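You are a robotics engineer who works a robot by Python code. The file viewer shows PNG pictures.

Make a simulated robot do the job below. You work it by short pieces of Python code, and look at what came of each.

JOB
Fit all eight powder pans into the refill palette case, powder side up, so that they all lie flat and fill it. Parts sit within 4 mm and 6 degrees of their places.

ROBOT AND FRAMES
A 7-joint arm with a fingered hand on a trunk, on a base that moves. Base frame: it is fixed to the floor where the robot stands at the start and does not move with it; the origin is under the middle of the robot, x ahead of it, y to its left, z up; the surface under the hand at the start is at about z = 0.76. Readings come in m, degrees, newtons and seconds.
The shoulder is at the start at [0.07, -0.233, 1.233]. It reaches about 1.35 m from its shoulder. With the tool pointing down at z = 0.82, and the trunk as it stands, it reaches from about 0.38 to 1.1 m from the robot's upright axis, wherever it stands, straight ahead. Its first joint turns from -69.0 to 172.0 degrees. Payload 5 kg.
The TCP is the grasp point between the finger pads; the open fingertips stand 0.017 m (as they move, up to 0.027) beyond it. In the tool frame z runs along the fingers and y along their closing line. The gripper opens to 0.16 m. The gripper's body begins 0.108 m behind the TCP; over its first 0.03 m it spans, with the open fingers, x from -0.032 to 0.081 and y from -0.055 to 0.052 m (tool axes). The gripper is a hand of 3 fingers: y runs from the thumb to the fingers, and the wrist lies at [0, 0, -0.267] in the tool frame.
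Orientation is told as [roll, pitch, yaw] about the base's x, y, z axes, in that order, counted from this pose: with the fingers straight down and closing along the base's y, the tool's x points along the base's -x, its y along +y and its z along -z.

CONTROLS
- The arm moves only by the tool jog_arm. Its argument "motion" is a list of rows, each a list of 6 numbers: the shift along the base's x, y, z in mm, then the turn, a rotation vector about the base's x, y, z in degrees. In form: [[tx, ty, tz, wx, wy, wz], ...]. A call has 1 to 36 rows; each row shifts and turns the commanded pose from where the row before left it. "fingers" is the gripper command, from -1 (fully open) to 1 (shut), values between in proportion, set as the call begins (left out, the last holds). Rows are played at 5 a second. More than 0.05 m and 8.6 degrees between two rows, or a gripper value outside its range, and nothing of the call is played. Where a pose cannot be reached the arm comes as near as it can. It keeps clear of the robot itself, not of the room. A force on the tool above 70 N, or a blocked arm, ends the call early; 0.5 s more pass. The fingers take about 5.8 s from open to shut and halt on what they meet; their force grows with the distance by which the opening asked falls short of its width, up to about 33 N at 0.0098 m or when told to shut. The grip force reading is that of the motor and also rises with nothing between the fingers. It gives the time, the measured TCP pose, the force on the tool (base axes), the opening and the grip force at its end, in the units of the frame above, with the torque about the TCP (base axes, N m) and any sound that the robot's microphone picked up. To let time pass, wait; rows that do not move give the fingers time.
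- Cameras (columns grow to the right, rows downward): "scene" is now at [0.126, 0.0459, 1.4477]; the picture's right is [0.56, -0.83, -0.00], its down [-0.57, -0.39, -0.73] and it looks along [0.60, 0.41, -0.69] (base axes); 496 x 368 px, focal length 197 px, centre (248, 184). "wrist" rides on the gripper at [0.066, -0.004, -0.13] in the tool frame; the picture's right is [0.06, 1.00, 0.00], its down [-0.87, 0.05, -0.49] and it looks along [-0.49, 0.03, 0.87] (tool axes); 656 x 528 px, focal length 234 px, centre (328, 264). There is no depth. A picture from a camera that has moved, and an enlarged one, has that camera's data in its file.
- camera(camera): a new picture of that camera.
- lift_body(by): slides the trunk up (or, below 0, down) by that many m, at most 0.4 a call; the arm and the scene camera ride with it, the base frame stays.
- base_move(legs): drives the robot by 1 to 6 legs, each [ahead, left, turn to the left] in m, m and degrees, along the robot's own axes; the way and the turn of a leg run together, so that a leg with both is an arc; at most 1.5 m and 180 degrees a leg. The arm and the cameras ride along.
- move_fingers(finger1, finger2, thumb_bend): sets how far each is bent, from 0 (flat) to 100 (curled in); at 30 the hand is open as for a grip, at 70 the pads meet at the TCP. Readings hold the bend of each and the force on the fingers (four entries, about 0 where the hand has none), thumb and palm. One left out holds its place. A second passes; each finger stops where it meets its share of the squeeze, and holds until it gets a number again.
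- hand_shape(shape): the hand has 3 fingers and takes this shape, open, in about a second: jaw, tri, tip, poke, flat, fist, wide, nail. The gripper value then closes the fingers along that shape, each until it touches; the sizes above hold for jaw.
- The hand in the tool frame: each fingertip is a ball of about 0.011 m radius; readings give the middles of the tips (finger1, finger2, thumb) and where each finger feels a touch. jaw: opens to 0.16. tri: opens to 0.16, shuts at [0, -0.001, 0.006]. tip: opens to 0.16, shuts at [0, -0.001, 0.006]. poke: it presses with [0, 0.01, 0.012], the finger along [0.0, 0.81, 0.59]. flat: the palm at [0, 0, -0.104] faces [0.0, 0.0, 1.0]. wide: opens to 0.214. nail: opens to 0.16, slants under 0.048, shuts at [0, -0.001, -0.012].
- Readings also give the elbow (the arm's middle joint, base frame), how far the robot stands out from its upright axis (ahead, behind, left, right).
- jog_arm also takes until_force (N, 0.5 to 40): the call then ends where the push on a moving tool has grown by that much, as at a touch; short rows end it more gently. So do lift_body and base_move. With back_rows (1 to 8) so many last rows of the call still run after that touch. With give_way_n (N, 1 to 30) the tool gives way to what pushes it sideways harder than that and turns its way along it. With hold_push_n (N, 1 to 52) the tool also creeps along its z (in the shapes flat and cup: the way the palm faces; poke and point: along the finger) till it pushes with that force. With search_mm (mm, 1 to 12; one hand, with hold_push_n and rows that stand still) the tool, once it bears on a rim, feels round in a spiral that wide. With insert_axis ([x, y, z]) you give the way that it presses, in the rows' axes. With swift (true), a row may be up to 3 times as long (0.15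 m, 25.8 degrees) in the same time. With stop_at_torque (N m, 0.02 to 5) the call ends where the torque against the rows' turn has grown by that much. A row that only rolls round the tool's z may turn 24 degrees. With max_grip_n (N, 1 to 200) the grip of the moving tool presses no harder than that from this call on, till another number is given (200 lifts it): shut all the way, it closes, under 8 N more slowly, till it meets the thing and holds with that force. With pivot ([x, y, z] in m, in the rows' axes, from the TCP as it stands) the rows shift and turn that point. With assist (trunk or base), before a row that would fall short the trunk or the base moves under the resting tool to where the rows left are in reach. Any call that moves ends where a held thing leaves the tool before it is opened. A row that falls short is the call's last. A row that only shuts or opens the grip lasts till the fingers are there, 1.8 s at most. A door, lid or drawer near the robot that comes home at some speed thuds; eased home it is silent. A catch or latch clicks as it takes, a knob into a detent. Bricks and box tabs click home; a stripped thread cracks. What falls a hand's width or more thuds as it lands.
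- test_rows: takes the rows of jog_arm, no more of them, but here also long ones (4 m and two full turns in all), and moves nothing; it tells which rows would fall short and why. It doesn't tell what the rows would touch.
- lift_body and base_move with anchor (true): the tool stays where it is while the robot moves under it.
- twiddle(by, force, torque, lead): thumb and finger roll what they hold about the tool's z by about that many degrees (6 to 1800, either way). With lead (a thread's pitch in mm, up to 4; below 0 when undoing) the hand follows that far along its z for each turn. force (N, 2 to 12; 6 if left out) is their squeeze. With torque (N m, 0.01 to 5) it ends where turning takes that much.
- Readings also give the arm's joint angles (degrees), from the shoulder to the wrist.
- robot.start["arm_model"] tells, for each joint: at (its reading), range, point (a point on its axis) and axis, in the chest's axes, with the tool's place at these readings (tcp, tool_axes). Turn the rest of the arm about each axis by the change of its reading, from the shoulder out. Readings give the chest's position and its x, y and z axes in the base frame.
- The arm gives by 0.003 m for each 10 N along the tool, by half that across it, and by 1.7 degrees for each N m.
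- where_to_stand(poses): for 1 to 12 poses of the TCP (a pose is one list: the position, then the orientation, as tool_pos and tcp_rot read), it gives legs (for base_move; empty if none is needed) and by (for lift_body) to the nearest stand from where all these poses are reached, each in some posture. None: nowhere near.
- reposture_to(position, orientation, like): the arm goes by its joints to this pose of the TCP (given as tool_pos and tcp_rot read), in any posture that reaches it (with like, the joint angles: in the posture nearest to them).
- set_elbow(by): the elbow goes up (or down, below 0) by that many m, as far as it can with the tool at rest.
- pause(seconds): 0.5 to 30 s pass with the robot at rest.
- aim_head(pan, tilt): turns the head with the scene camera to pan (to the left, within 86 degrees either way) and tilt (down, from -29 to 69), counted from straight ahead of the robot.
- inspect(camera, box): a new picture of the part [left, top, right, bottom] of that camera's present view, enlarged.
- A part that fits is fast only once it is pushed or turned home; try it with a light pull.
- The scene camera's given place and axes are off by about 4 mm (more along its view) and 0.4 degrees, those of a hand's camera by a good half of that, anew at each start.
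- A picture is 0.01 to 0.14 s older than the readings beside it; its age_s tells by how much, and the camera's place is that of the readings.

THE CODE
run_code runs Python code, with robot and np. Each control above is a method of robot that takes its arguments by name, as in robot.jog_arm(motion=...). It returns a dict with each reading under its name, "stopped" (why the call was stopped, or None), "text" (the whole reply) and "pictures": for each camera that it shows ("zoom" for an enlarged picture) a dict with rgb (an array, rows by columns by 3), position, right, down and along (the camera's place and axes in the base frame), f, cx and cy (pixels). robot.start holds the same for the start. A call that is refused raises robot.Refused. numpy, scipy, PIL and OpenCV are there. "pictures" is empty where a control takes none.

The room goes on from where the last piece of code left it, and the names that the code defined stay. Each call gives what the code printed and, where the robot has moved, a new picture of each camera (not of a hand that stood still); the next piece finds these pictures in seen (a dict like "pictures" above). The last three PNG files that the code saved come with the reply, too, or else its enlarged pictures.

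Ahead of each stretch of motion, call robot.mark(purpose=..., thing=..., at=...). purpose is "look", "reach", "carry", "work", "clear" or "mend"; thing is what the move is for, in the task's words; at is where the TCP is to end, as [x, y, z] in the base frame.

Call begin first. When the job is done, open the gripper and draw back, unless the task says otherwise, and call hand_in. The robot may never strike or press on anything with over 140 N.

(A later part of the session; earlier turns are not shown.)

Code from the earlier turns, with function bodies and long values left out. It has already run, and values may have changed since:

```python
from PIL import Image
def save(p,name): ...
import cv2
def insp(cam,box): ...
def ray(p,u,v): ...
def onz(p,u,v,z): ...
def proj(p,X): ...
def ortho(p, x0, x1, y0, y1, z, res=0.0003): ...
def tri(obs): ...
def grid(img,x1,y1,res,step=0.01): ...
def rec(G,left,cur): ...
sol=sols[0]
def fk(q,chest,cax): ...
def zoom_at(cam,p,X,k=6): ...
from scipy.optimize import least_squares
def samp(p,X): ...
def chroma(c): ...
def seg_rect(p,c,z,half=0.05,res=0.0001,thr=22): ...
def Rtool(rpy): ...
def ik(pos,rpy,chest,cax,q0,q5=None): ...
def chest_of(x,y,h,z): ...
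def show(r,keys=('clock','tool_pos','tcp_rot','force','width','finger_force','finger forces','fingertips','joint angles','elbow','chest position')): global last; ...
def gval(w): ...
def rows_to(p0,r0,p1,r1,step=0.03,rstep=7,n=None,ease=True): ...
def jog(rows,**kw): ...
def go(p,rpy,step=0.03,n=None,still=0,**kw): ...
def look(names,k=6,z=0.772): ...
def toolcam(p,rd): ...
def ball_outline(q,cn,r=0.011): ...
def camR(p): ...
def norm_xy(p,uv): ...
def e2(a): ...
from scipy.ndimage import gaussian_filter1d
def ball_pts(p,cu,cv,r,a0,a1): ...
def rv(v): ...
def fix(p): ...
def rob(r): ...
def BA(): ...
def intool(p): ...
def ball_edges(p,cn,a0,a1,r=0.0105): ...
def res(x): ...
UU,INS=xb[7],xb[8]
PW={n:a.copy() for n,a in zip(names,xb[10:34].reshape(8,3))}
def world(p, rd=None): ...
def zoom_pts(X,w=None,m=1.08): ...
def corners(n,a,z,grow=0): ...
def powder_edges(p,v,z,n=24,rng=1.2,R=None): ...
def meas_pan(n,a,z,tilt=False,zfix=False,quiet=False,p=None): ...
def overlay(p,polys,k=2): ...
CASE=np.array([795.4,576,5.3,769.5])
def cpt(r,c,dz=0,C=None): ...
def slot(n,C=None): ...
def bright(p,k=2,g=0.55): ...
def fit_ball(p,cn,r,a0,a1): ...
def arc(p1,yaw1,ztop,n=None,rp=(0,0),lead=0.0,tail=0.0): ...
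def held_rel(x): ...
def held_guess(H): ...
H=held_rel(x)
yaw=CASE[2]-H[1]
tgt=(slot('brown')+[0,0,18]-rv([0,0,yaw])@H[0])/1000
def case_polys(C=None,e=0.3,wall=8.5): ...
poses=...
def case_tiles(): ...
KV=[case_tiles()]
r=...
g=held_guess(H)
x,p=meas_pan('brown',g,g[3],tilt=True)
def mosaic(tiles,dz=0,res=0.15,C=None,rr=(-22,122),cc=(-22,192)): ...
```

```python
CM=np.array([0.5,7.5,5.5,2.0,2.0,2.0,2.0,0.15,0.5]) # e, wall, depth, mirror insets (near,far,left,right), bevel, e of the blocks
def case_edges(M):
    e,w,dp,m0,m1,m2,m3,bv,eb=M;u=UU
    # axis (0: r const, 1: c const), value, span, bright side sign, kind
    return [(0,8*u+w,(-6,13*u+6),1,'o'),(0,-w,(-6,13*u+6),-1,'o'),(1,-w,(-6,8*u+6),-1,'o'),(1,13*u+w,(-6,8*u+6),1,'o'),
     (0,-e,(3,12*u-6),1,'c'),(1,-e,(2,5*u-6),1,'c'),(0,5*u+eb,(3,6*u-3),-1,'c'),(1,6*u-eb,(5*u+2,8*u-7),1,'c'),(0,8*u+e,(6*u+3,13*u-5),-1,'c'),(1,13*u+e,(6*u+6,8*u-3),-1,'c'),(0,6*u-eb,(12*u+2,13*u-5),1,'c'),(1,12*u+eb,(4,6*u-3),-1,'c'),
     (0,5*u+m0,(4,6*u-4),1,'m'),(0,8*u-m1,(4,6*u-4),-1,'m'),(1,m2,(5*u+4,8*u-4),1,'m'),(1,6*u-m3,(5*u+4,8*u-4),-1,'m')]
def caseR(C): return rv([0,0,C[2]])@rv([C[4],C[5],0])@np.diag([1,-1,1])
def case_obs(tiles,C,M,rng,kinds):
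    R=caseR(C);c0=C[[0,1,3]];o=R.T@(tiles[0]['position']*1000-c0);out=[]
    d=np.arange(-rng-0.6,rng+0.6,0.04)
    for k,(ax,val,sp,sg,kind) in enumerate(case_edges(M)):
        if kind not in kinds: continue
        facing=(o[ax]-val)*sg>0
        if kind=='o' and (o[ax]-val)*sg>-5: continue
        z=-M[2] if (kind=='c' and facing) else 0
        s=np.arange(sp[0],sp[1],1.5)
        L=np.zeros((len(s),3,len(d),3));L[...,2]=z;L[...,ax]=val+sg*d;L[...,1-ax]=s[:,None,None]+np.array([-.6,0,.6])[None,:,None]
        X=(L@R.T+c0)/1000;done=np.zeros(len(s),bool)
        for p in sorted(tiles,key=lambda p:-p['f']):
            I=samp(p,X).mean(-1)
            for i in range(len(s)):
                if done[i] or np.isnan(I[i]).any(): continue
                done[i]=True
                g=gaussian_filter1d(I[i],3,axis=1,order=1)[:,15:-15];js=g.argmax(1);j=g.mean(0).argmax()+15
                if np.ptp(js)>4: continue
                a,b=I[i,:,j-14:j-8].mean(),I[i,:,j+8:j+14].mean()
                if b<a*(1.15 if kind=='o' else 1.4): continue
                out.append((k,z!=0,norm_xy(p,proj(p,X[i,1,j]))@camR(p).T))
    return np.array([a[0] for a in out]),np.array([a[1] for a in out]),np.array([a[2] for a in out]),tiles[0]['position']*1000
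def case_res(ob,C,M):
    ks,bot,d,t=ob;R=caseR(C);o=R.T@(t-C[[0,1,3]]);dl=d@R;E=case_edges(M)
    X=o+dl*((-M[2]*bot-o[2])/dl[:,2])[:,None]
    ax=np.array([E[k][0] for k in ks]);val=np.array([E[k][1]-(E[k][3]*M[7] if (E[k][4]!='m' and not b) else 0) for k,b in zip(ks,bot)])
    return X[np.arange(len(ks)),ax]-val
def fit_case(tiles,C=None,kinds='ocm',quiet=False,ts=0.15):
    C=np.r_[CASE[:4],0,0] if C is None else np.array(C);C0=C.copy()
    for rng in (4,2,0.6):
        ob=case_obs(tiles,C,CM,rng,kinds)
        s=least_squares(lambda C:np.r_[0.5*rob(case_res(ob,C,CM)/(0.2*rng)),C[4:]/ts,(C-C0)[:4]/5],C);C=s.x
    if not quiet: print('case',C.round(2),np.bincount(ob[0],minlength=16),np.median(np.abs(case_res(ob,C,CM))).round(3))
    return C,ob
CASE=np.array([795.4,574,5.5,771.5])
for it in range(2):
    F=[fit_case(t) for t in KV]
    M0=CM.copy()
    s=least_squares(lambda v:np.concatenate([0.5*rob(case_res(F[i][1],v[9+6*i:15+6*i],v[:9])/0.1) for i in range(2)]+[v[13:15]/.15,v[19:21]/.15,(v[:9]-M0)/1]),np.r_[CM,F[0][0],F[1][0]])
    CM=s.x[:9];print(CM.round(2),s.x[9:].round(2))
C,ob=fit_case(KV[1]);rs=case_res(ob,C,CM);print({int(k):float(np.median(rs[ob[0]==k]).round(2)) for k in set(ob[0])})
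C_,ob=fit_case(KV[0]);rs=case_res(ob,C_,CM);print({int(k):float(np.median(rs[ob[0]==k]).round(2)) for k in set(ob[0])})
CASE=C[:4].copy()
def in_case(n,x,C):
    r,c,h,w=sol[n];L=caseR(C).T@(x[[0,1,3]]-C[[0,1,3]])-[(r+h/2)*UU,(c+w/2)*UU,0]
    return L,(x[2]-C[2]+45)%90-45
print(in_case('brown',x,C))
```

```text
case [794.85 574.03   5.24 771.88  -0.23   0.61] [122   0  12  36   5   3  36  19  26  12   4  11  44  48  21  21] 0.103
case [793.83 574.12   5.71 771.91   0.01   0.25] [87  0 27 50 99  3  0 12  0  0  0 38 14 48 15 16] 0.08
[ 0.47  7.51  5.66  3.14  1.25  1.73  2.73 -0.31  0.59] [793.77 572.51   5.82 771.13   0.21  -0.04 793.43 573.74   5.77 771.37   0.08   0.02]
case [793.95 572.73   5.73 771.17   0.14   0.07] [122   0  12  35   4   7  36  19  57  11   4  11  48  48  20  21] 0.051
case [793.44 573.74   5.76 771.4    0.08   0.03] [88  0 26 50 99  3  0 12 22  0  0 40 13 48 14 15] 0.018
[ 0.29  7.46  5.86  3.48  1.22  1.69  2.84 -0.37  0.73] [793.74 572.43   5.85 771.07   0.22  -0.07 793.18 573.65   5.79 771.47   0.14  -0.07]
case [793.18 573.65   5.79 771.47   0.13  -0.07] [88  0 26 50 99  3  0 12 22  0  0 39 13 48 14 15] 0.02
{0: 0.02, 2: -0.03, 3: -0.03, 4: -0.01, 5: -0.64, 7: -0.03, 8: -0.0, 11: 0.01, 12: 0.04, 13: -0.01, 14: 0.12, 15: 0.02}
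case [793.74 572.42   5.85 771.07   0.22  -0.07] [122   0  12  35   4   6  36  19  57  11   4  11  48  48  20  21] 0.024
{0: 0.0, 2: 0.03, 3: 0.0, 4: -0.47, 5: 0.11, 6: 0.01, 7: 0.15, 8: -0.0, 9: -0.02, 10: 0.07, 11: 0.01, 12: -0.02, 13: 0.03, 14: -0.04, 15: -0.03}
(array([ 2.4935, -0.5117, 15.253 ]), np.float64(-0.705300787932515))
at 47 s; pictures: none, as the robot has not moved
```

```python
_ce=case_edges
def case_edges(M):
    e,w,dp,mi,mo,mh,bo,bv,eb=M
    return _ce([e,w,dp,mi,mo,mo,mi,bv,eb])
def case_res(ob,C,M):
    ks,bot,d,t=ob;R=caseR(C);o=R.T@(t-C[[0,1,3]]);dl=d@R;E=case_edges(M)
    X=o+dl*((-M[2]*bot+M[5]*(ks>=12)-o[2])/dl[:,2])[:,None]
    ax=np.array([E[k][0] for k in ks]);val=np.array([E[k][1] for k in ks]);sg=np.array([E[k][3] for k in ks])
    i=np.arange(len(ks));tn=np.abs(dl[i,ax]/dl[:,2])
    val=val-sg*M[7]*(1+tn-np.sqrt(1+tn*tn))*((ks<12)&~bot)+sg*M[6]
    return X[i,ax]-val
M0=np.array([0.7,7.7,5.5,3,1.7,0.5,0,0.5,0.7]);SM=np.array([1,1,1,1,1,1,.05,.2,1]);CM=M0.copy()
def fit_case(tiles,C=None,kinds='ocm',quiet=False,ts=0.15):
    C=np.r_[CASE[:4],0,0] if C is None else np.array(C);C0=C.copy()
    for rng in (4,2,1.0):
        ob=case_obs(tiles,C,CM,rng,kinds)
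        s=least_squares(lambda C:np.r_[0.5*rob(case_res(ob,C,CM)/(0.12*rng)),C[4:]/ts,(C-C0)[:4]/5],C);C=s.x
    if not quiet: print('case',C.round(2),np.bincount(ob[0],minlength=16),np.median(np.abs(case_res(ob,C,CM))).round(3))
    return C,ob
for it in range(2):
    F=[fit_case(t) for t in KV]
    s=least_squares(lambda v:np.concatenate([0.5*rob(case_res(F[i][1],v[9+6*i:15+6*i],v[:9])/0.1) for i in range(2)]+[v[13:15]/.15,v[19:21]/.15,(v[:9]-M0)/SM,[(v[0]-v[8])/0.1]]),np.r_[CM,F[0][0],F[1][0]])
    CM=s.x[:9];print(CM.round(2),s.x[9:].round(2))
for i in (0,1):
    C,ob=fit_case(KV[i]);rs=case_res(ob,C,CM);print({int(k):float(np.median(rs[ob[0]==k]).round(2)) for k in set(ob[0])})
CASE=C[:4].copy()
print(in_case('brown',x,C))
def mosaic(tiles,C,dz=0,res=0.15,rr=(-22,122),cc=(-22,192),draw=True):
    a=np.arange(rr[1],rr[0],-res);b=np.arange(cc[0],cc[1],res);A,B=np.meshgrid(a,b,indexing='ij')
    X=(np.stack([A,B,np.full_like(A,dz)],-1)@caseR(C).T+C[[0,1,3]])/1000
    im=np.zeros(A.shape+(3,),'uint8')
    for p in sorted(tiles,key=lambda p:p['f']):
        uv=proj(p,X).astype('float32')-.5;h,w=p['rgb'].shape[:2]
        m=(uv[...,0]>1)&(uv[...,0]<w-2)&(uv[...,1]>1)&(uv[...,1]<h-2)
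        im[m]=cv2.remap(np.asarray(p['rgb']).astype('uint8'),uv[...,0],uv[...,1],cv2.INTER_CUBIC)[m]
    im=(255*(im/255.)**0.7).astype('uint8')
    if draw:
        for ax,val,sp,sg,kind in case_edges(CM)[:12]:
            for s in np.arange(sp[0],sp[1],3):
                q=(val,s) if ax==0 else (s,val);cv2.circle(im,(int(round((q[1]-cc[0])/res)),int(round((rr[1]-q[0])/res))),1,(0,255,0),-1)
    return im
Image.fromarray(mosaic(KV[0],F[0][0])).save('a.png');Image.fromarray(mosaic(KV[1],C)).save('b.png')
```

```text
case [793.13 571.74   6.09 771.37   0.4   -0.35] [122   0  13  36   5   6  37  19  57  12   4  12  48  48  20  21] 0.129
case [794.12 573.88   5.67 771.45  -0.05   0.21] [87  0 26 50 99  2  0 12 21  0  0 39 13 48 14 15] 0.078
[0.06 7.91 5.6  2.99 1.79 0.33 0.   0.49 0.31] [793.73 572.37   5.85 771.3    0.23  -0.06 793.38 573.67   5.78 771.61   0.11  -0.01]
case [793.73 572.38   5.85 771.3    0.23  -0.05] [122   0  14  36   5   7  36  19  57  11   5  11  48  48  20  21] 0.032
case [793.39 573.67   5.77 771.65   0.12   0.01] [87  0 27 50 99  3  0 12 22  0  0 39 14 48 15 15] 0.018
[0.01 7.89 5.74 2.99 1.79 0.33 0.   0.45 0.4 ] [793.77 572.44   5.82 771.3    0.21  -0.04 793.31 573.65   5.78 771.7    0.14  -0.01]
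case [793.76 572.43   5.83 771.31   0.21  -0.04] [122   0  13  36   5   6  36  19  57  11   5  11  48  48  20  21] 0.037
{0: 0.0, 2: -0.03, 3: -0.04, 4: -0.32, 5: -0.06, 6: 0.05, 7: 0.19, 8: -0.04, 9: -0.01, 10: 0.18, 11: 0.09, 12: -0.02, 13: 0.02, 14: -0.01, 15: 0.02}
case [793.31 573.65   5.78 771.7    0.14  -0.01] [87  0 28 50 99  3  0 12 22  0  0 39 14 48 15 15] 0.027
{0: -0.01, 2: -0.03, 3: -0.04, 4: 0.0, 5: -0.89, 7: 0.1, 8: -0.03, 11: 0.04, 12: 0.08, 13: 0.01, 14: 0.05, 15: -0.05}
(array([ 2.3514, -0.5342, 15.0678]), np.float64(-0.697691520447556))
at 47 s; pictures: a.png, b.png
```

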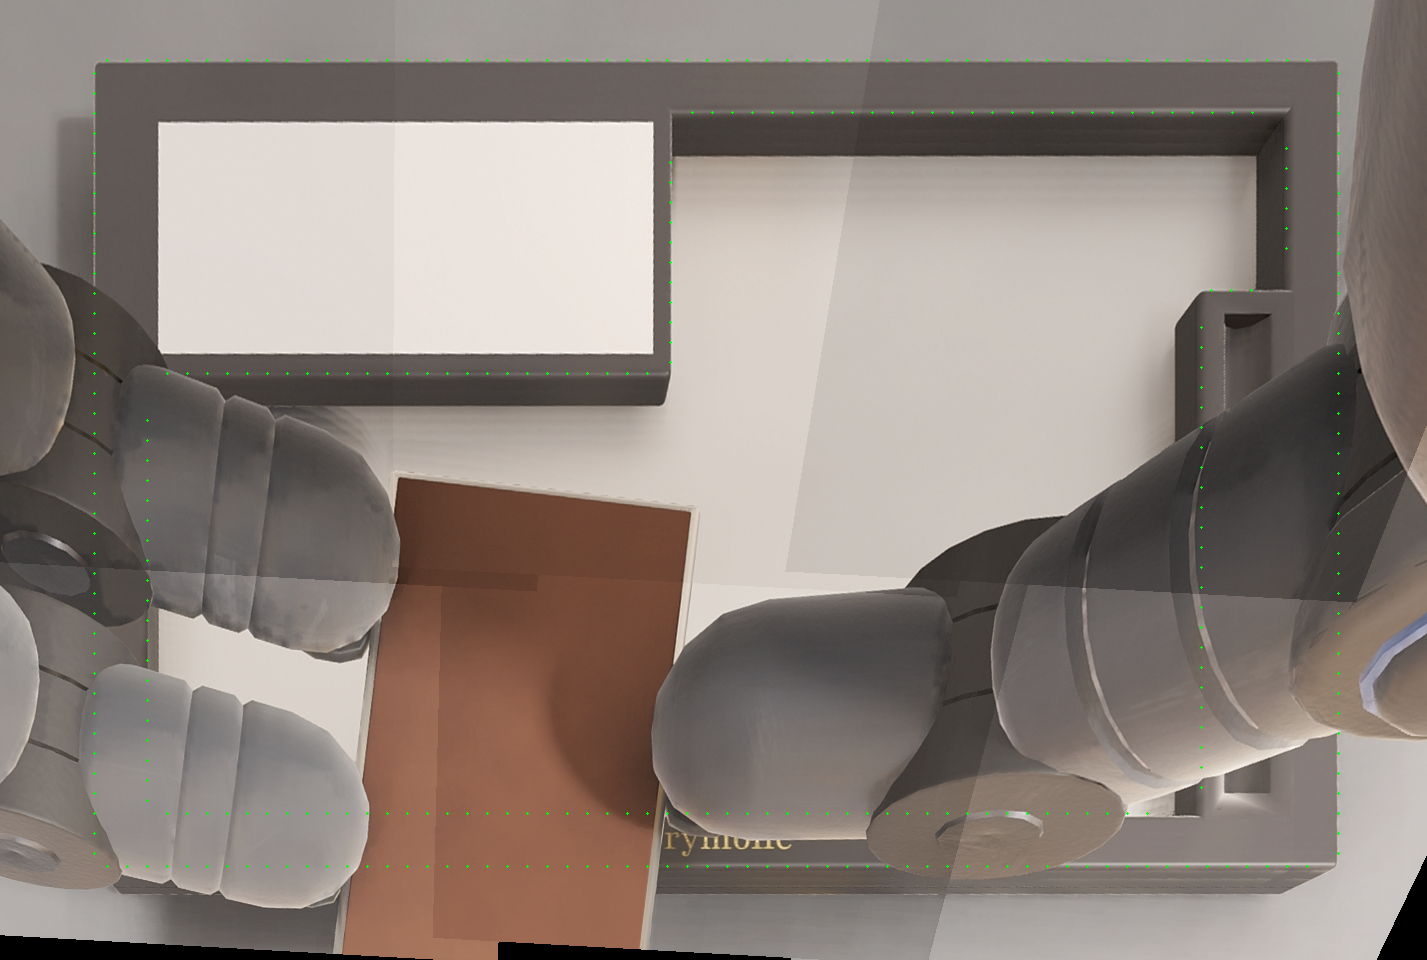

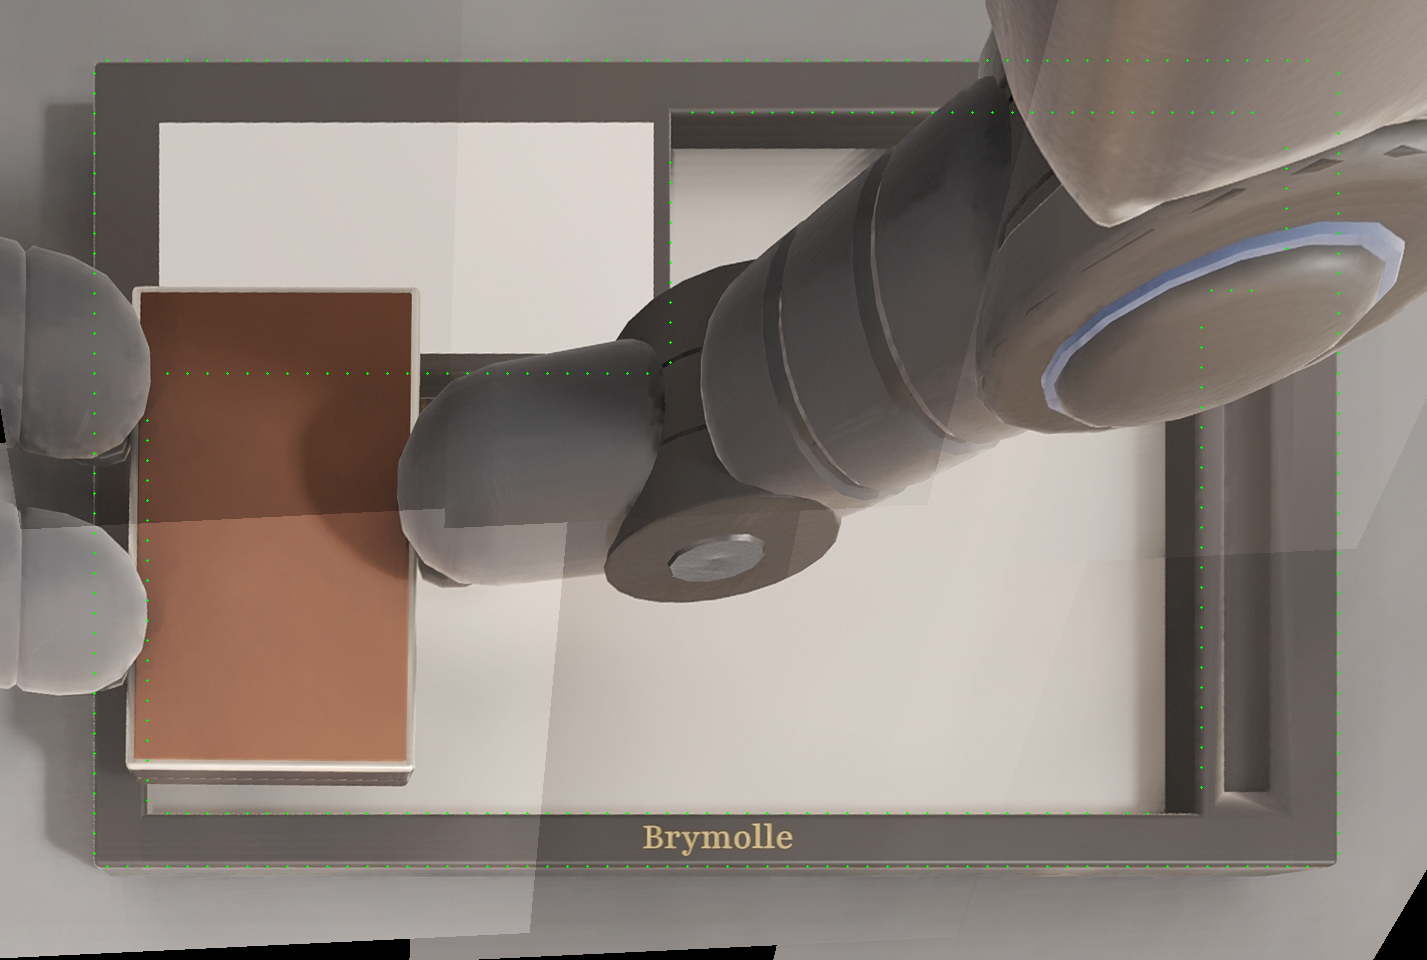

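```python
def survey(n,pic=False,tilt=True):
    global H,CASE,C,x,TL
    g=held_guess(H);x,p=meas_pan(n,g,g[3],tilt=tilt);H=held_rel(x)
    TL=case_tiles();C,ob=fit_case(TL);CASE=C[:4].copy()
    L,a=in_case(n,x,C);print('offset r,c,height',L.round(2),'angle',round(a,2))
    if pic: Image.fromarray(mosaic(TL,C)).save('a.png')
    return L,a
def corr(n,tr,tc_,th,level=True):
    L,a=in_case(n,x,C)
    d=caseR(C)@(np.array([tr,tc_,th])-L)
    npan=(rv([0,0,x[2]])@rv([x[4],x[5],0]))[:,2];w=np.degrees(np.cross(npan,caseR(C)[:,2]))*level;w[2]=-a
    print('move',d.round(2),w.round(2));return d,w
def corr_rows(d,w,fz=(0.25,0.4,0.35),fxy=(0.55,0.45,0),still=1):
    return [[d[0]*a,d[1]*a,d[2]*b,*(w*a)] for a,b in zip(fxy,fz)]+[[0]*6]*still
d,w=corr('brown',0.15,0.1,9.3)
r=jog(corr_rows(d,w))
survey('brown',True)
```

```text
move [-2.13 -0.84 -5.77] [ 0.66 -0.12  0.7 ]
stopped: None | clock 48.5 | tool_pos [0.8269, 0.558, 0.7811] | tcp_rot [0.6, 0.0, 5.6] | force [0.4, 0.3, -0.1] | width 0.0287 | finger_force 5.7 | finger forces [3.0, 1.7, 0.1, 0.1, 4.4, 0.0] | fingertips [[0.0151, 0.0238, -0.0107], [-0.0156, 0.0249, -0.0118], [0.0, -0.0284, -0.0135]] | joint angles [24.2, -0.6, -2.4, 75.6, 4.6, -99.3, -63.5] | elbow [0.4045, 0.2523, 1.002] | chest position [0.0078, 0.2506, 1.4966]
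brown x,y,ang,z,tilts [827.38 556.84   5.89 783.14   0.34   0.03] rel tool [ 0.36 -1.2   2.04] dyaw 0.29 n [24 17 24 20] res 0.3
case [792.78 574.     5.75 772.57   0.15   0.08] [86  0 28 51 82  2  8 15 25  0  0 37 19 48 18 18] 0.031
offset r,c,height [-0.17  0.8  10.67] angle 0.14
at 48 s; pictures: scene, wrist, a.png
```

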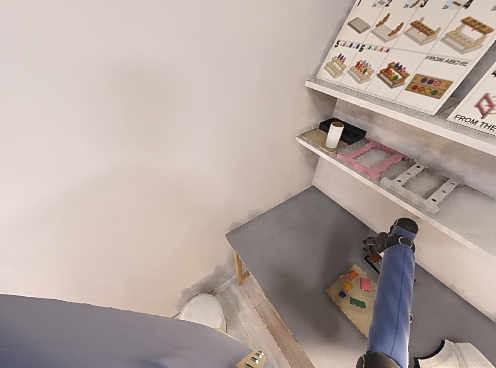

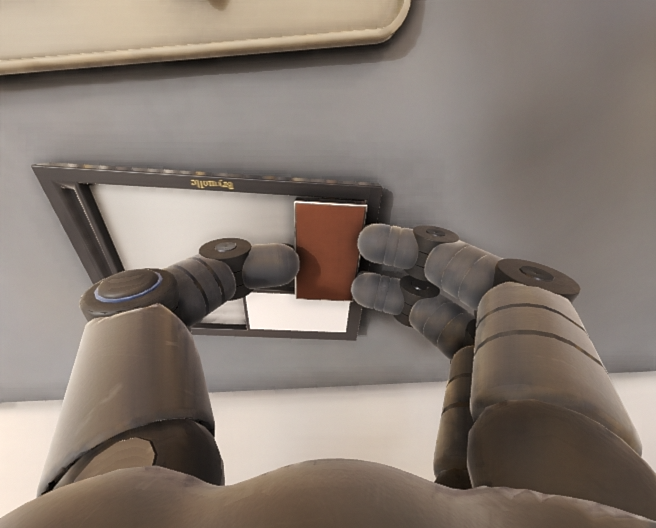

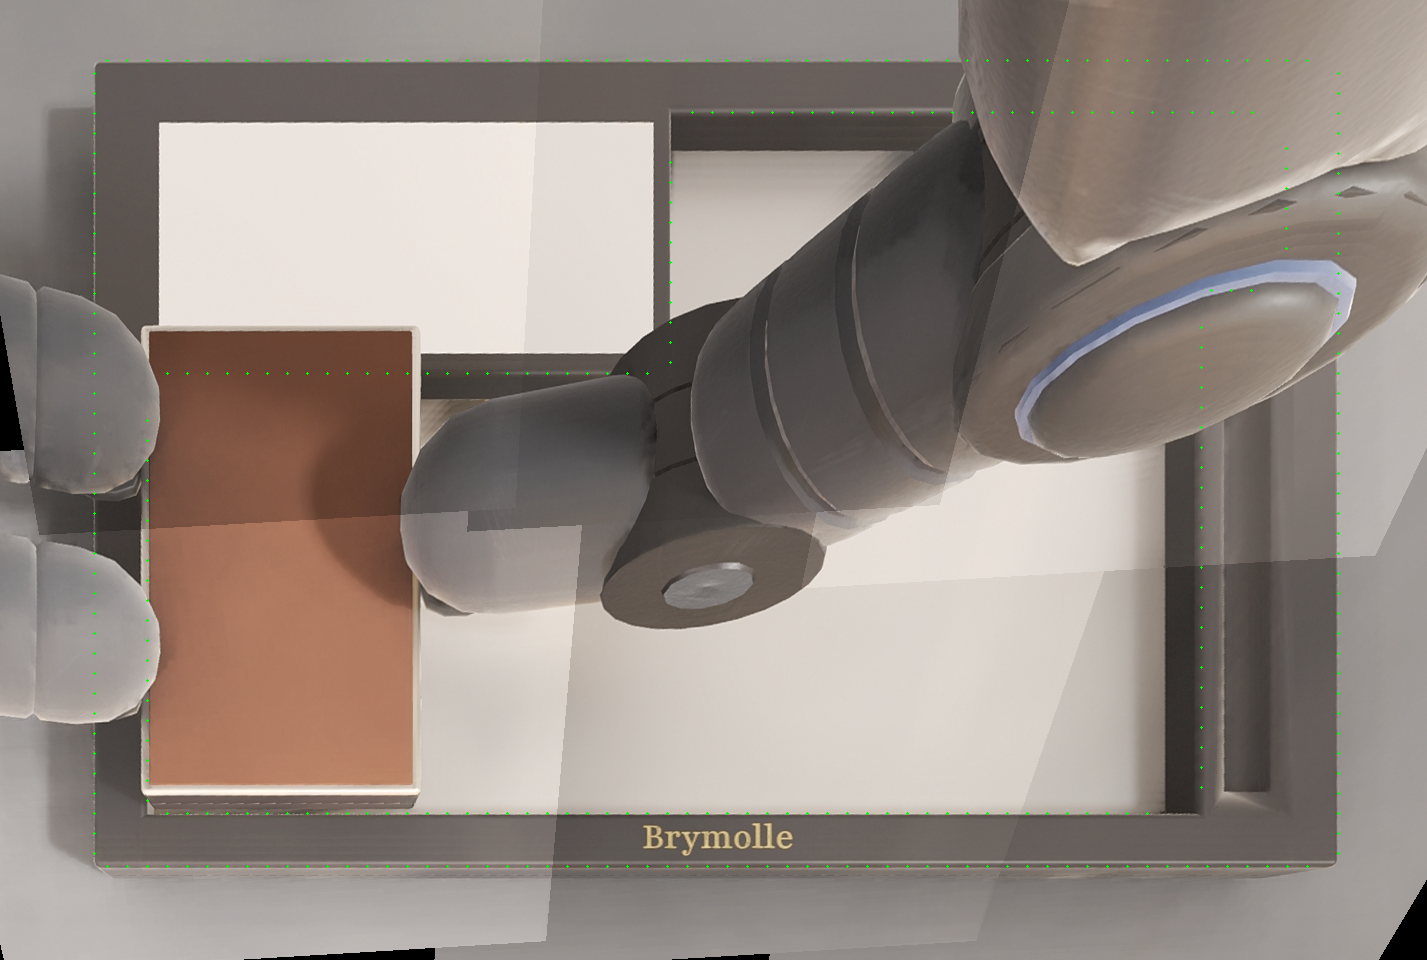

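```python
d,w=corr('brown',0.15,0.2,2.9,level=False)
r=jog(corr_rows(d,w,fz=(.2,.2,.2,.2,.2),fxy=(.4,.3,.3,0,0)),until_force=3)
survey('brown',True)
```

```text
move [ 0.24  0.65 -7.77] [-0.    0.   -0.14]
stopped: None | clock 50.0 | tool_pos [0.8287, 0.5588, 0.7729] | tcp_rot [0.5, 0.0, 5.6] | force [-0.3, -0.2, 1.5] | width 0.0286 | finger_force 6.1 | finger forces [3.0, 1.9, 0.0, 0.0, 5.2, 0.0] | fingertips [[0.0151, 0.0238, -0.0107], [-0.0147, 0.0234, -0.0107], [0.0, -0.0284, -0.0135]] | joint angles [24.2, -0.7, -2.4, 74.7, 4.5, -98.4, -63.5] | elbow [0.4045, 0.2523, 1.002] | chest position [0.0076, 0.2506, 1.4967]
brown x,y,ang,z,tilts [829.11 557.52   5.83 775.09   0.08   0.05] rel tool [ 0.28 -1.32  2.19] dyaw 0.23 n [24 17 24 20] res 0.28
case [794.43 573.4    5.81 772.24   0.12   0.09] [83  0 24 52 98  1 19 18 24  0  0 36 48 48 21 21] 0.042
offset r,c,height [ 0.02 -0.41  2.95] angle 0.02
at 50 s; pictures: scene, wrist, a.png
```

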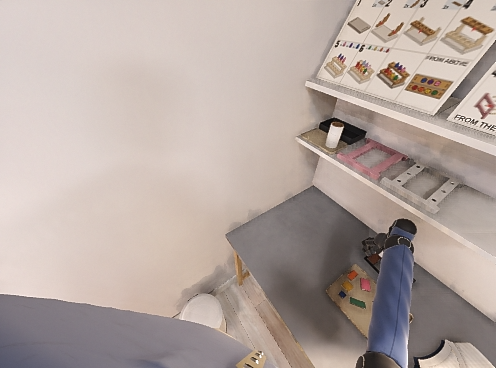

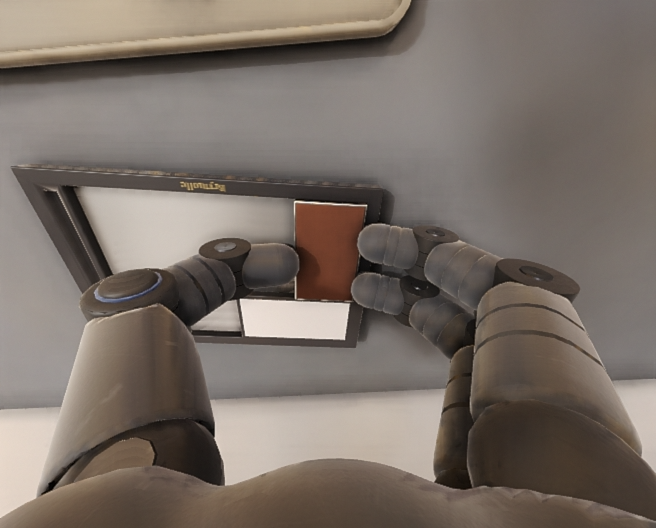

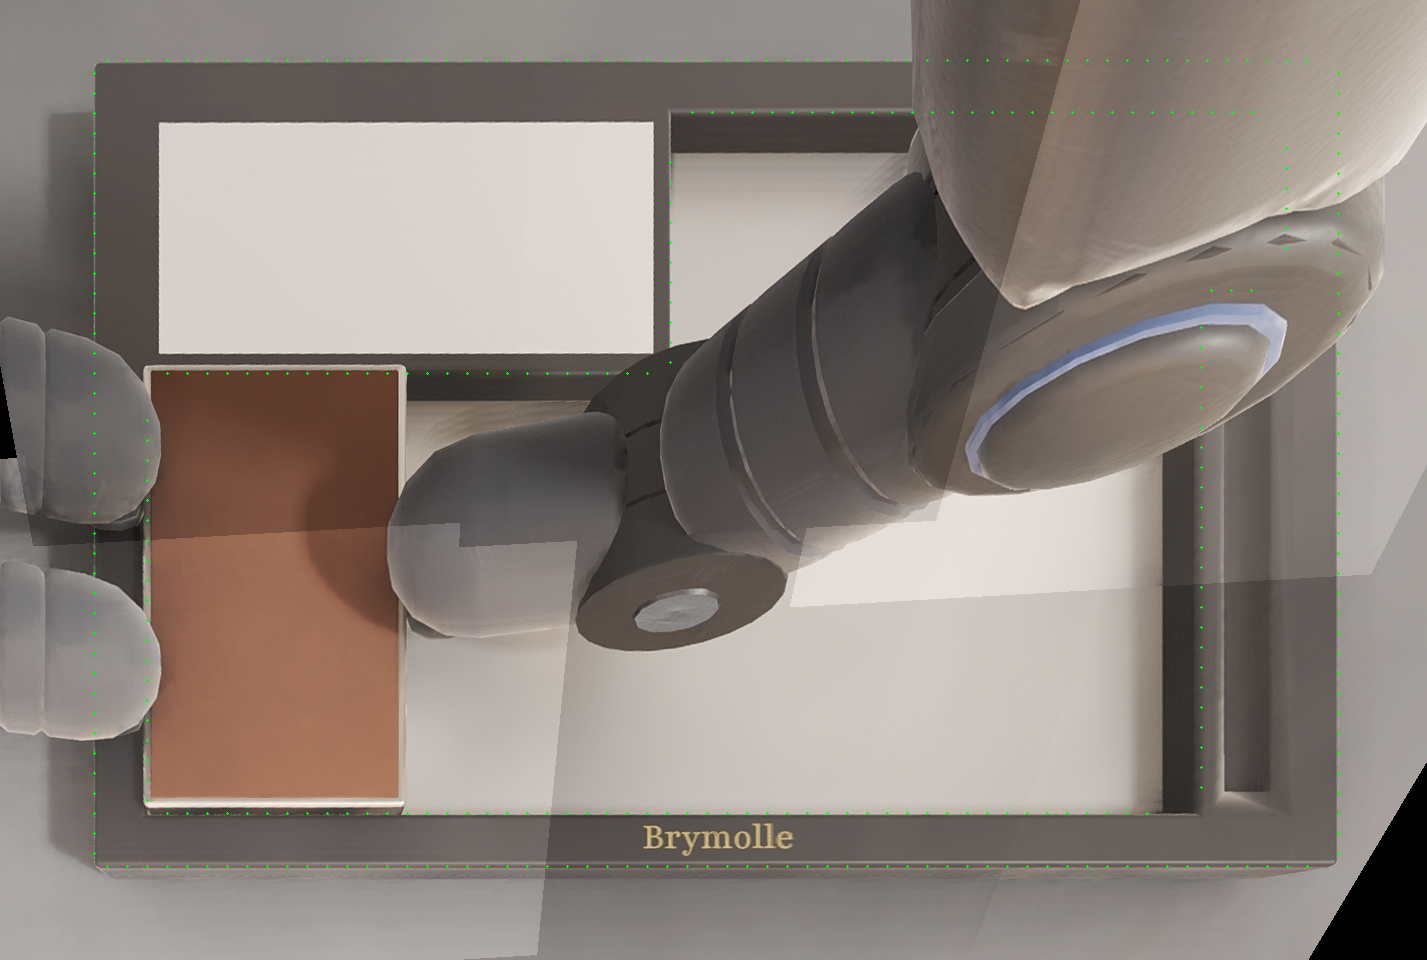

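```python
PW.update({'green':np.array([606.7,436.2,-43.3]),'pink':np.array([693.9,480.3,50.6])})
ZT=771.0
def safe(rows,**kw):
    t=robot.test_rows(motion=[[float(a) for a in b] for b in rows])['text']
    assert t.startswith('every row'),t
    return jog(rows,**kw)
def release(n,w):
    p=last['tool_pos'];robot.mark(purpose='clear',thing=n+' powder pan',at=[p[0],p[1],p[2]+0.008])
    return jog([[0]*6]*3+[[0,0,3,0,0,0],[0,0,6,0,0,0]],fingers=gval(w))
def reach(n,yaw,w,above=2.0,off=(0,0)):
    global x,p
    t=(np.r_[PW[n][:2],ZT-3+above]+rv([0,0,yaw])@[off[0],1.0+off[1],0])/1000
    robot.mark(purpose='reach',thing=n+' powder pan',at=t.tolist())
    rows=arc(t+[0,0,0.010],yaw,0.802)+[[0,0,-5,0,0,0],[0,0,-3.5,0,0,0],[0,0,-1.5,0,0,0]]
    r=safe(rows,fingers=gval(w))
    x,p=meas_pan(n,PW[n],ZT);x,p=meas_pan(n,x,x[3])
PL={}
def check(ns,pic=True):
    global C,CASE,TL
    TL=case_tiles();C,ob=fit_case(TL);CASE=C[:4].copy()
    for n in ns:
        r_,c_,h_,w_=sol[n];s=slot(n);xx,_=meas_pan(n,[s[0],s[1],C[2]+(0 if h_>=w_ else -90)],s[2]+2.2,tilt=True,quiet=True)
        L,a=in_case(n,xx,C);PL[n]=(L,a);print('  ',n,L.round(2),round(a,2),'tilt',xx[4:].round(2))
    if pic: Image.fromarray(mosaic(TL,C)).save('a.png')
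release('brown',0.036); check(['brown'])
if abs(PL['brown'][0][2]-2.2)<0.7: reach('green',-43.3,0.024)
```

```text
stopped: None | clock 52.0 | tool_pos [0.8271, 0.5593, 0.78] | tcp_rot [0.6, 0.0, 5.6] | force [-0.2, 0.6, 0.2] | width 0.0354 | finger_force 0.1 | finger forces [0.0, 0.1, 0.0, 0.0, 0.0, 0.0] | fingertips [[0.0148, 0.0293, -0.011], [-0.0154, 0.0293, -0.011], [-0.0003, -0.0299, -0.0132]] | joint angles [24.3, -0.6, -2.4, 75.6, 4.4, -99.3, -63.4] | elbow [0.4045, 0.2523, 1.002] | chest position [0.0077, 0.2507, 1.4966]
case [792.57 574.3    5.76 771.84   0.15   0.07] [86  0 25 49 87  2 11 16 26  0  1 37 47 48 21 19] 0.038
   brown [ 0.42 -0.43  2.88] 0.14 tilt [ 0.29 -0.01]
stopped: None | clock 55.3 | tool_pos [0.6084, 0.4357, 0.7714] | tcp_rot [-0.3, -0.2, -43.1] | force [-0.2, -0.1, -0.7] | width 0.0238 | finger_force 0.2 | finger forces [0.0, 0.1, 0.0, 0.0, 0.1, 0.1] | fingertips [[0.0148, 0.0232, -0.0127], [-0.0147, 0.0223, -0.0111], [-0.0008, -0.0232, -0.0125]] | joint angles [1.1, 7.8, -16.4, 106.2, 26.1, -107.0, -21.3] | elbow [0.2655, 0.0702, 0.9385] | chest position [0.0054, 0.2488, 1.497]
green x,y,ang,z,tilts [607.86 435.61 -43.26 771.55  -0.     0.  ] rel tool [-0.33 -0.44  0.15] dyaw -0.16 n [24 24 24 24] res 0.24
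green x,y,ang,z,tilts [607.86 435.58 -43.25 771.54  -0.    -0.  ] rel tool [-0.31 -0.45  0.14] dyaw -0.15 n [24 24 24 24] res 0.3
at 55 s; pictures: scene, wrist, a.png
```

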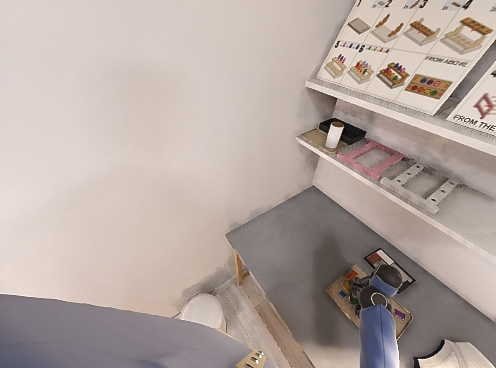

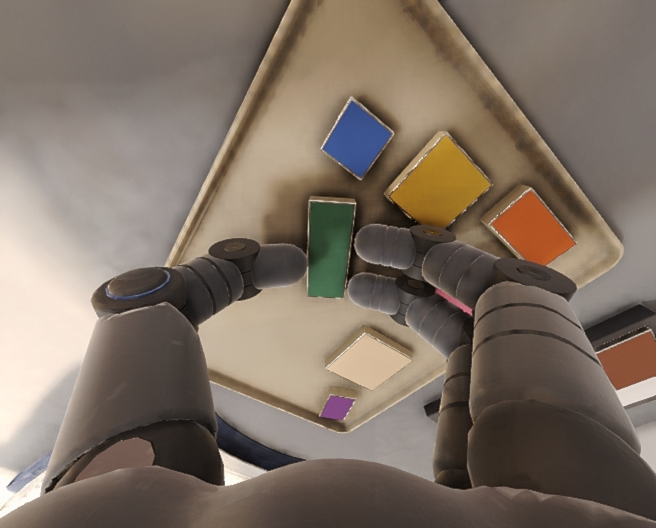

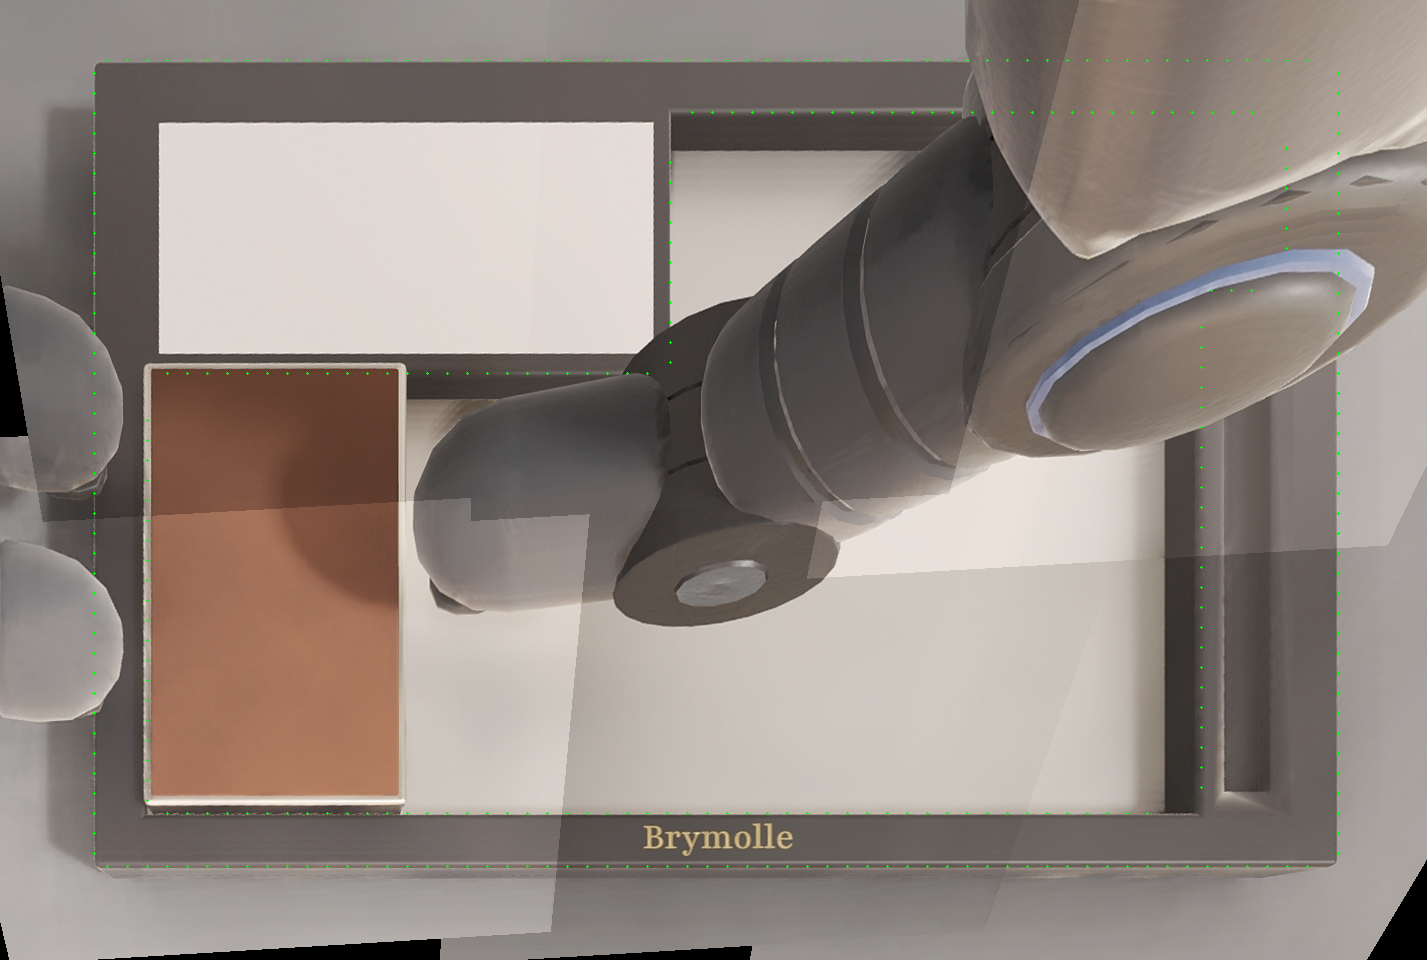

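```python
def sink(n,depth=3.1):
    global x,p
    rel,a=held_rel(x);d=rv([0,0,last['tcp_rot'][2]])@(rel-[0,-0.8,depth])
    w=[-last['tcp_rot'][0]+0.1,-last['tcp_rot'][1],a]
    jog([[*(d*.6),*(np.array(w)*.6)],[*(d*.4),*(np.array(w)*.4)]])
    x,p=meas_pan(n,x,x[3]);return held_rel(x)[0]
def pinch(n,f=6):
    global x,p,H
    r=jog([[0]*6]*4,fingers=1,max_grip_n=f)
    x,p=meas_pan(n,x,x[3],tilt=True);print(r.get('touch'),r.get('mean force'));H=held_rel(x)
def lift(n):
    global x,p,H
    robot.mark(purpose='carry',thing=n+' powder pan',at=[*(slot(n)[:2]/1000).tolist(),0.773])
    r=jog([[0,0,d,0,0,0] for d in (1.5,3,5)])
    g=held_guess(H);x,p=meas_pan(n,g,g[3],tilt=True);print(r.get('touch'));Image.fromarray(bright(p)).save('b.png')
    ok=r['stopped'] is None and r['finger_force']>3
    if ok: H=held_rel(x)
    return ok
rel=sink('green')
if 2.4<rel[2]<4.2:
    pinch('green'); print(lift('green'))
```

```text
stopped: None | clock 56.2 | tool_pos [0.6076, 0.4355, 0.7677] | tcp_rot [0.1, -0.1, -43.1] | force [-0.2, -0.2, 0.9] | width 0.0238 | finger_force 0.1 | finger forces [0.0, 0.0, 0.0, 0.1, 0.1, 0.0] | fingertips [[0.0148, 0.0232, -0.0127], [-0.0147, 0.0223, -0.0111], [-0.0008, -0.0232, -0.0125]] | joint angles [0.8, 7.3, -15.9, 106.1, 26.2, -106.3, -22.0] | elbow [0.2615, 0.0728, 0.9377] | chest position [0.0055, 0.2489, 1.497]
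green x,y,ang,z,tilts [606.73 434.91 -43.22 771.17   0.    -0.  ] rel tool [-0.23 -1.03  3.47] dyaw -0.12 n [24 24 24 22] res 0.23
stopped: None | clock 57.5 | tool_pos [0.6077, 0.4357, 0.7681] | tcp_rot [0.1, -0.1, -43.1] | force [1.0, 0.4, 0.9] | width 0.0171 | finger_force 6.1 | finger forces [2.7, 2.9, 0.0, 0.0, 4.8, 0.0] | fingertips [[0.0148, 0.0198, -0.0116], [-0.0148, 0.0188, -0.0115], [-0.0008, -0.0217, -0.0127]] | joint angles [0.8, 7.3, -15.9, 106.1, 26.2, -106.3, -21.9] | elbow [0.2615, 0.0728, 0.9377] | chest position [0.0054, 0.2489, 1.497]
green x,y,ang,z,tilts [607.08 435.14 -43.34 771.27  -0.05  -0.24] rel tool [-0.07 -0.84  3.17] dyaw -0.24 n [24 17 24 17] res 0.19
[[0.0148, 0.0118, -0.0035], [-0.0141, 0.0121, -0.0027], [-0.0016, -0.0126, -0.0019]] [0.21, 0.34, 1.1]
stopped: None | clock 58.5 | tool_pos [0.6083, 0.4366, 0.7787] | tcp_rot [0.2, -0.1, -43.1] | force [-0.3, -0.5, 0.8] | width 0.0169 | finger_force 5.8 | finger forces [2.3, 2.3, 0.1, 0.0, 4.7, 0.0] | fingertips [[0.0148, 0.0198, -0.0116], [-0.0148, 0.0188, -0.0115], [-0.0002, -0.0212, -0.0133]] | joint angles [1.1, 7.7, -16.2, 107.0, 26.0, -107.3, -21.3] | elbow [0.2642, 0.0681, 0.9362] | chest position [0.0055, 0.2489, 1.497]
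green x,y,ang,z,tilts [607.72 436.18 -43.25 781.74  -1.3   -0.11] rel tool [-0.14 -0.7   3.04] dyaw -0.15 n [24 17 24 18] res 0.21
[[0.0151, 0.0117, -0.0016], [-0.0146, 0.0116, -0.0027], [-0.001, -0.0129, -0.0032]]
True
at 59 s; pictures: scene, wrist, b.png
```

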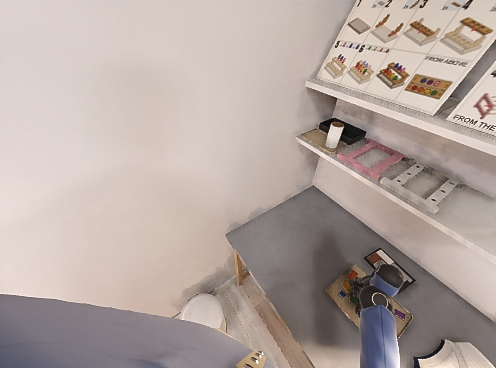

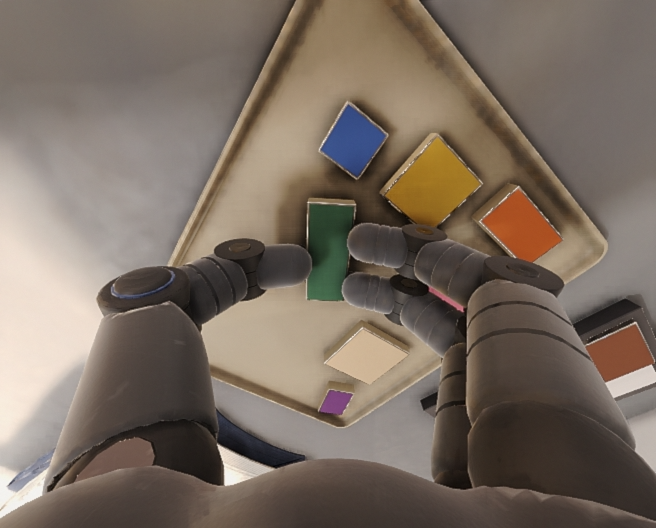

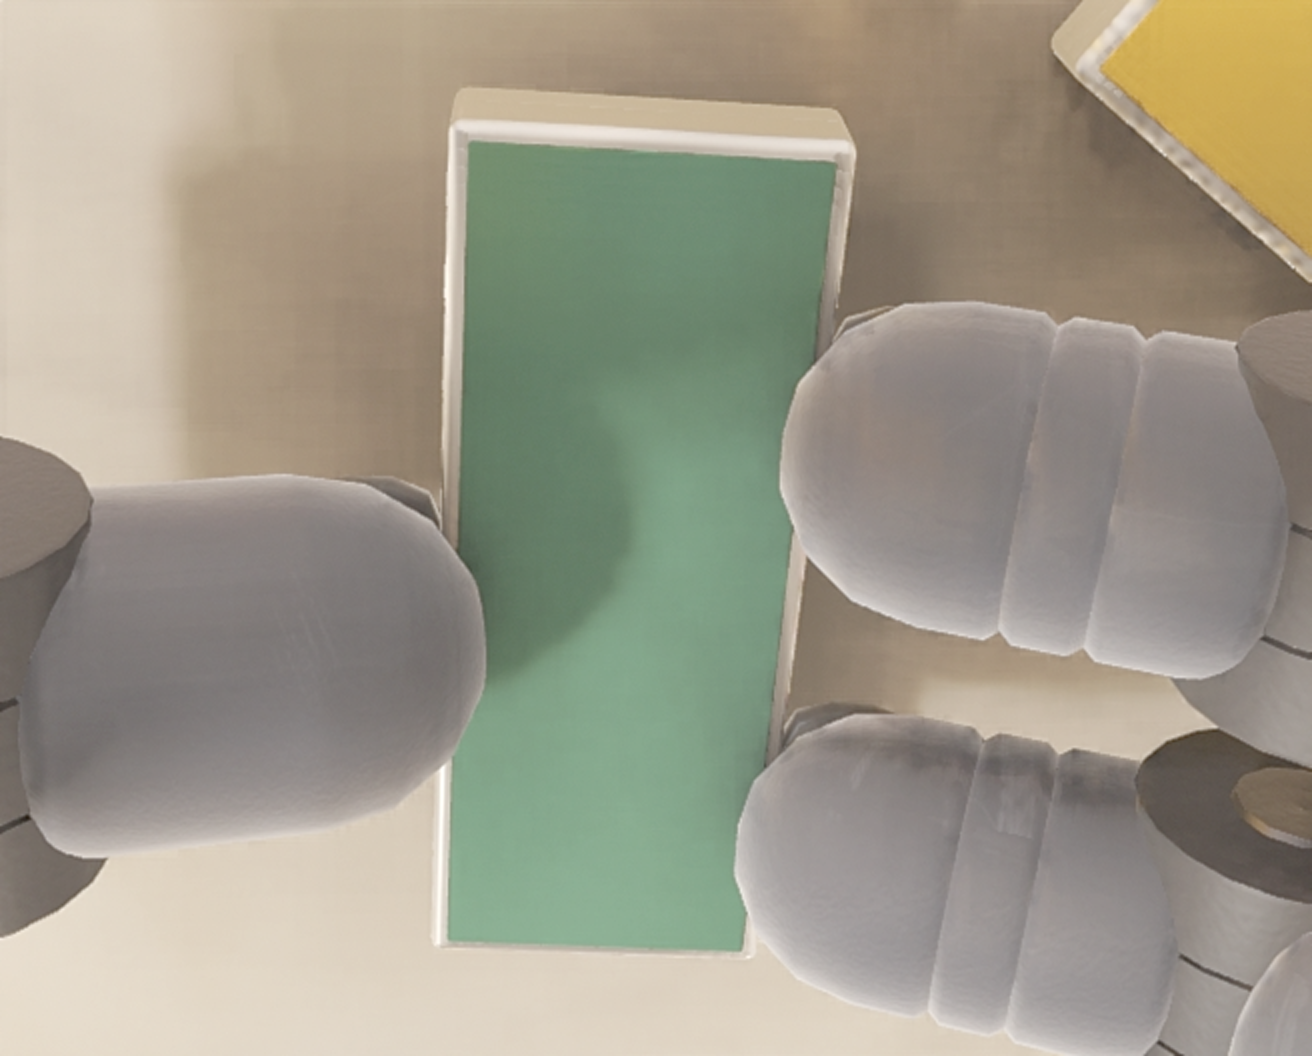

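```python
CASE0=np.array([793.4,573.7,5.78,771.8])
def carry(n,k,h=14.5,tr=0,tc_=0):
    global CASE
    CASE=CASE0.copy()
    yaw=CASE[2]+k-((H[1]+45)%90-45)
    t=(slot(n)+np.r_[e2(CASE[2])*tr+e2(CASE[2]-90)*tc_,h]-rv([0,0,yaw])@H[0])/1000
    r=safe(arc(t+[0,0,0.004],yaw,0.800)+[[0,0,-2.5,0,0,0],[0,0,-1.5,0,0,0]])
    return survey(n,True)
carry('green',-90,tr=0.3,tc_=0.2)
```

```text
stopped: None | clock 61.4 | tool_pos [0.8132, 0.5021, 0.7807] | tcp_rot [-0.2, 0.0, -84.0] | force [-0.4, -0.4, -0.8] | width 0.017 | finger_force 5.6 | finger forces [2.3, 2.4, 0.1, 0.0, 4.6, 0.0] | fingertips [[0.0148, 0.0198, -0.0116], [-0.0148, 0.0188, -0.0115], [-0.0002, -0.0212, -0.0133]] | joint angles [21.8, 4.5, -10.7, 79.9, 37.4, -103.3, 0.0] | elbow [0.4114, 0.2028, 0.9886] | chest position [0.0076, 0.2491, 1.4954]
green x,y,ang,z,tilts [812.53 502.   -83.95 783.37  -1.21  -0.2 ] rel tool [ 0.03 -0.67  2.67] dyaw 0.05 n [24 17 24 16] res 0.14
case [791.98 573.69   5.9  769.89   0.     0.01] [60 40 76 79 77 39  9  0  4 12  1 48 34 42 21  0] 0.05
offset r,c,height [-0.07  1.13 13.48] angle 0.14
at 61 s; pictures: scene, wrist, a.png
```

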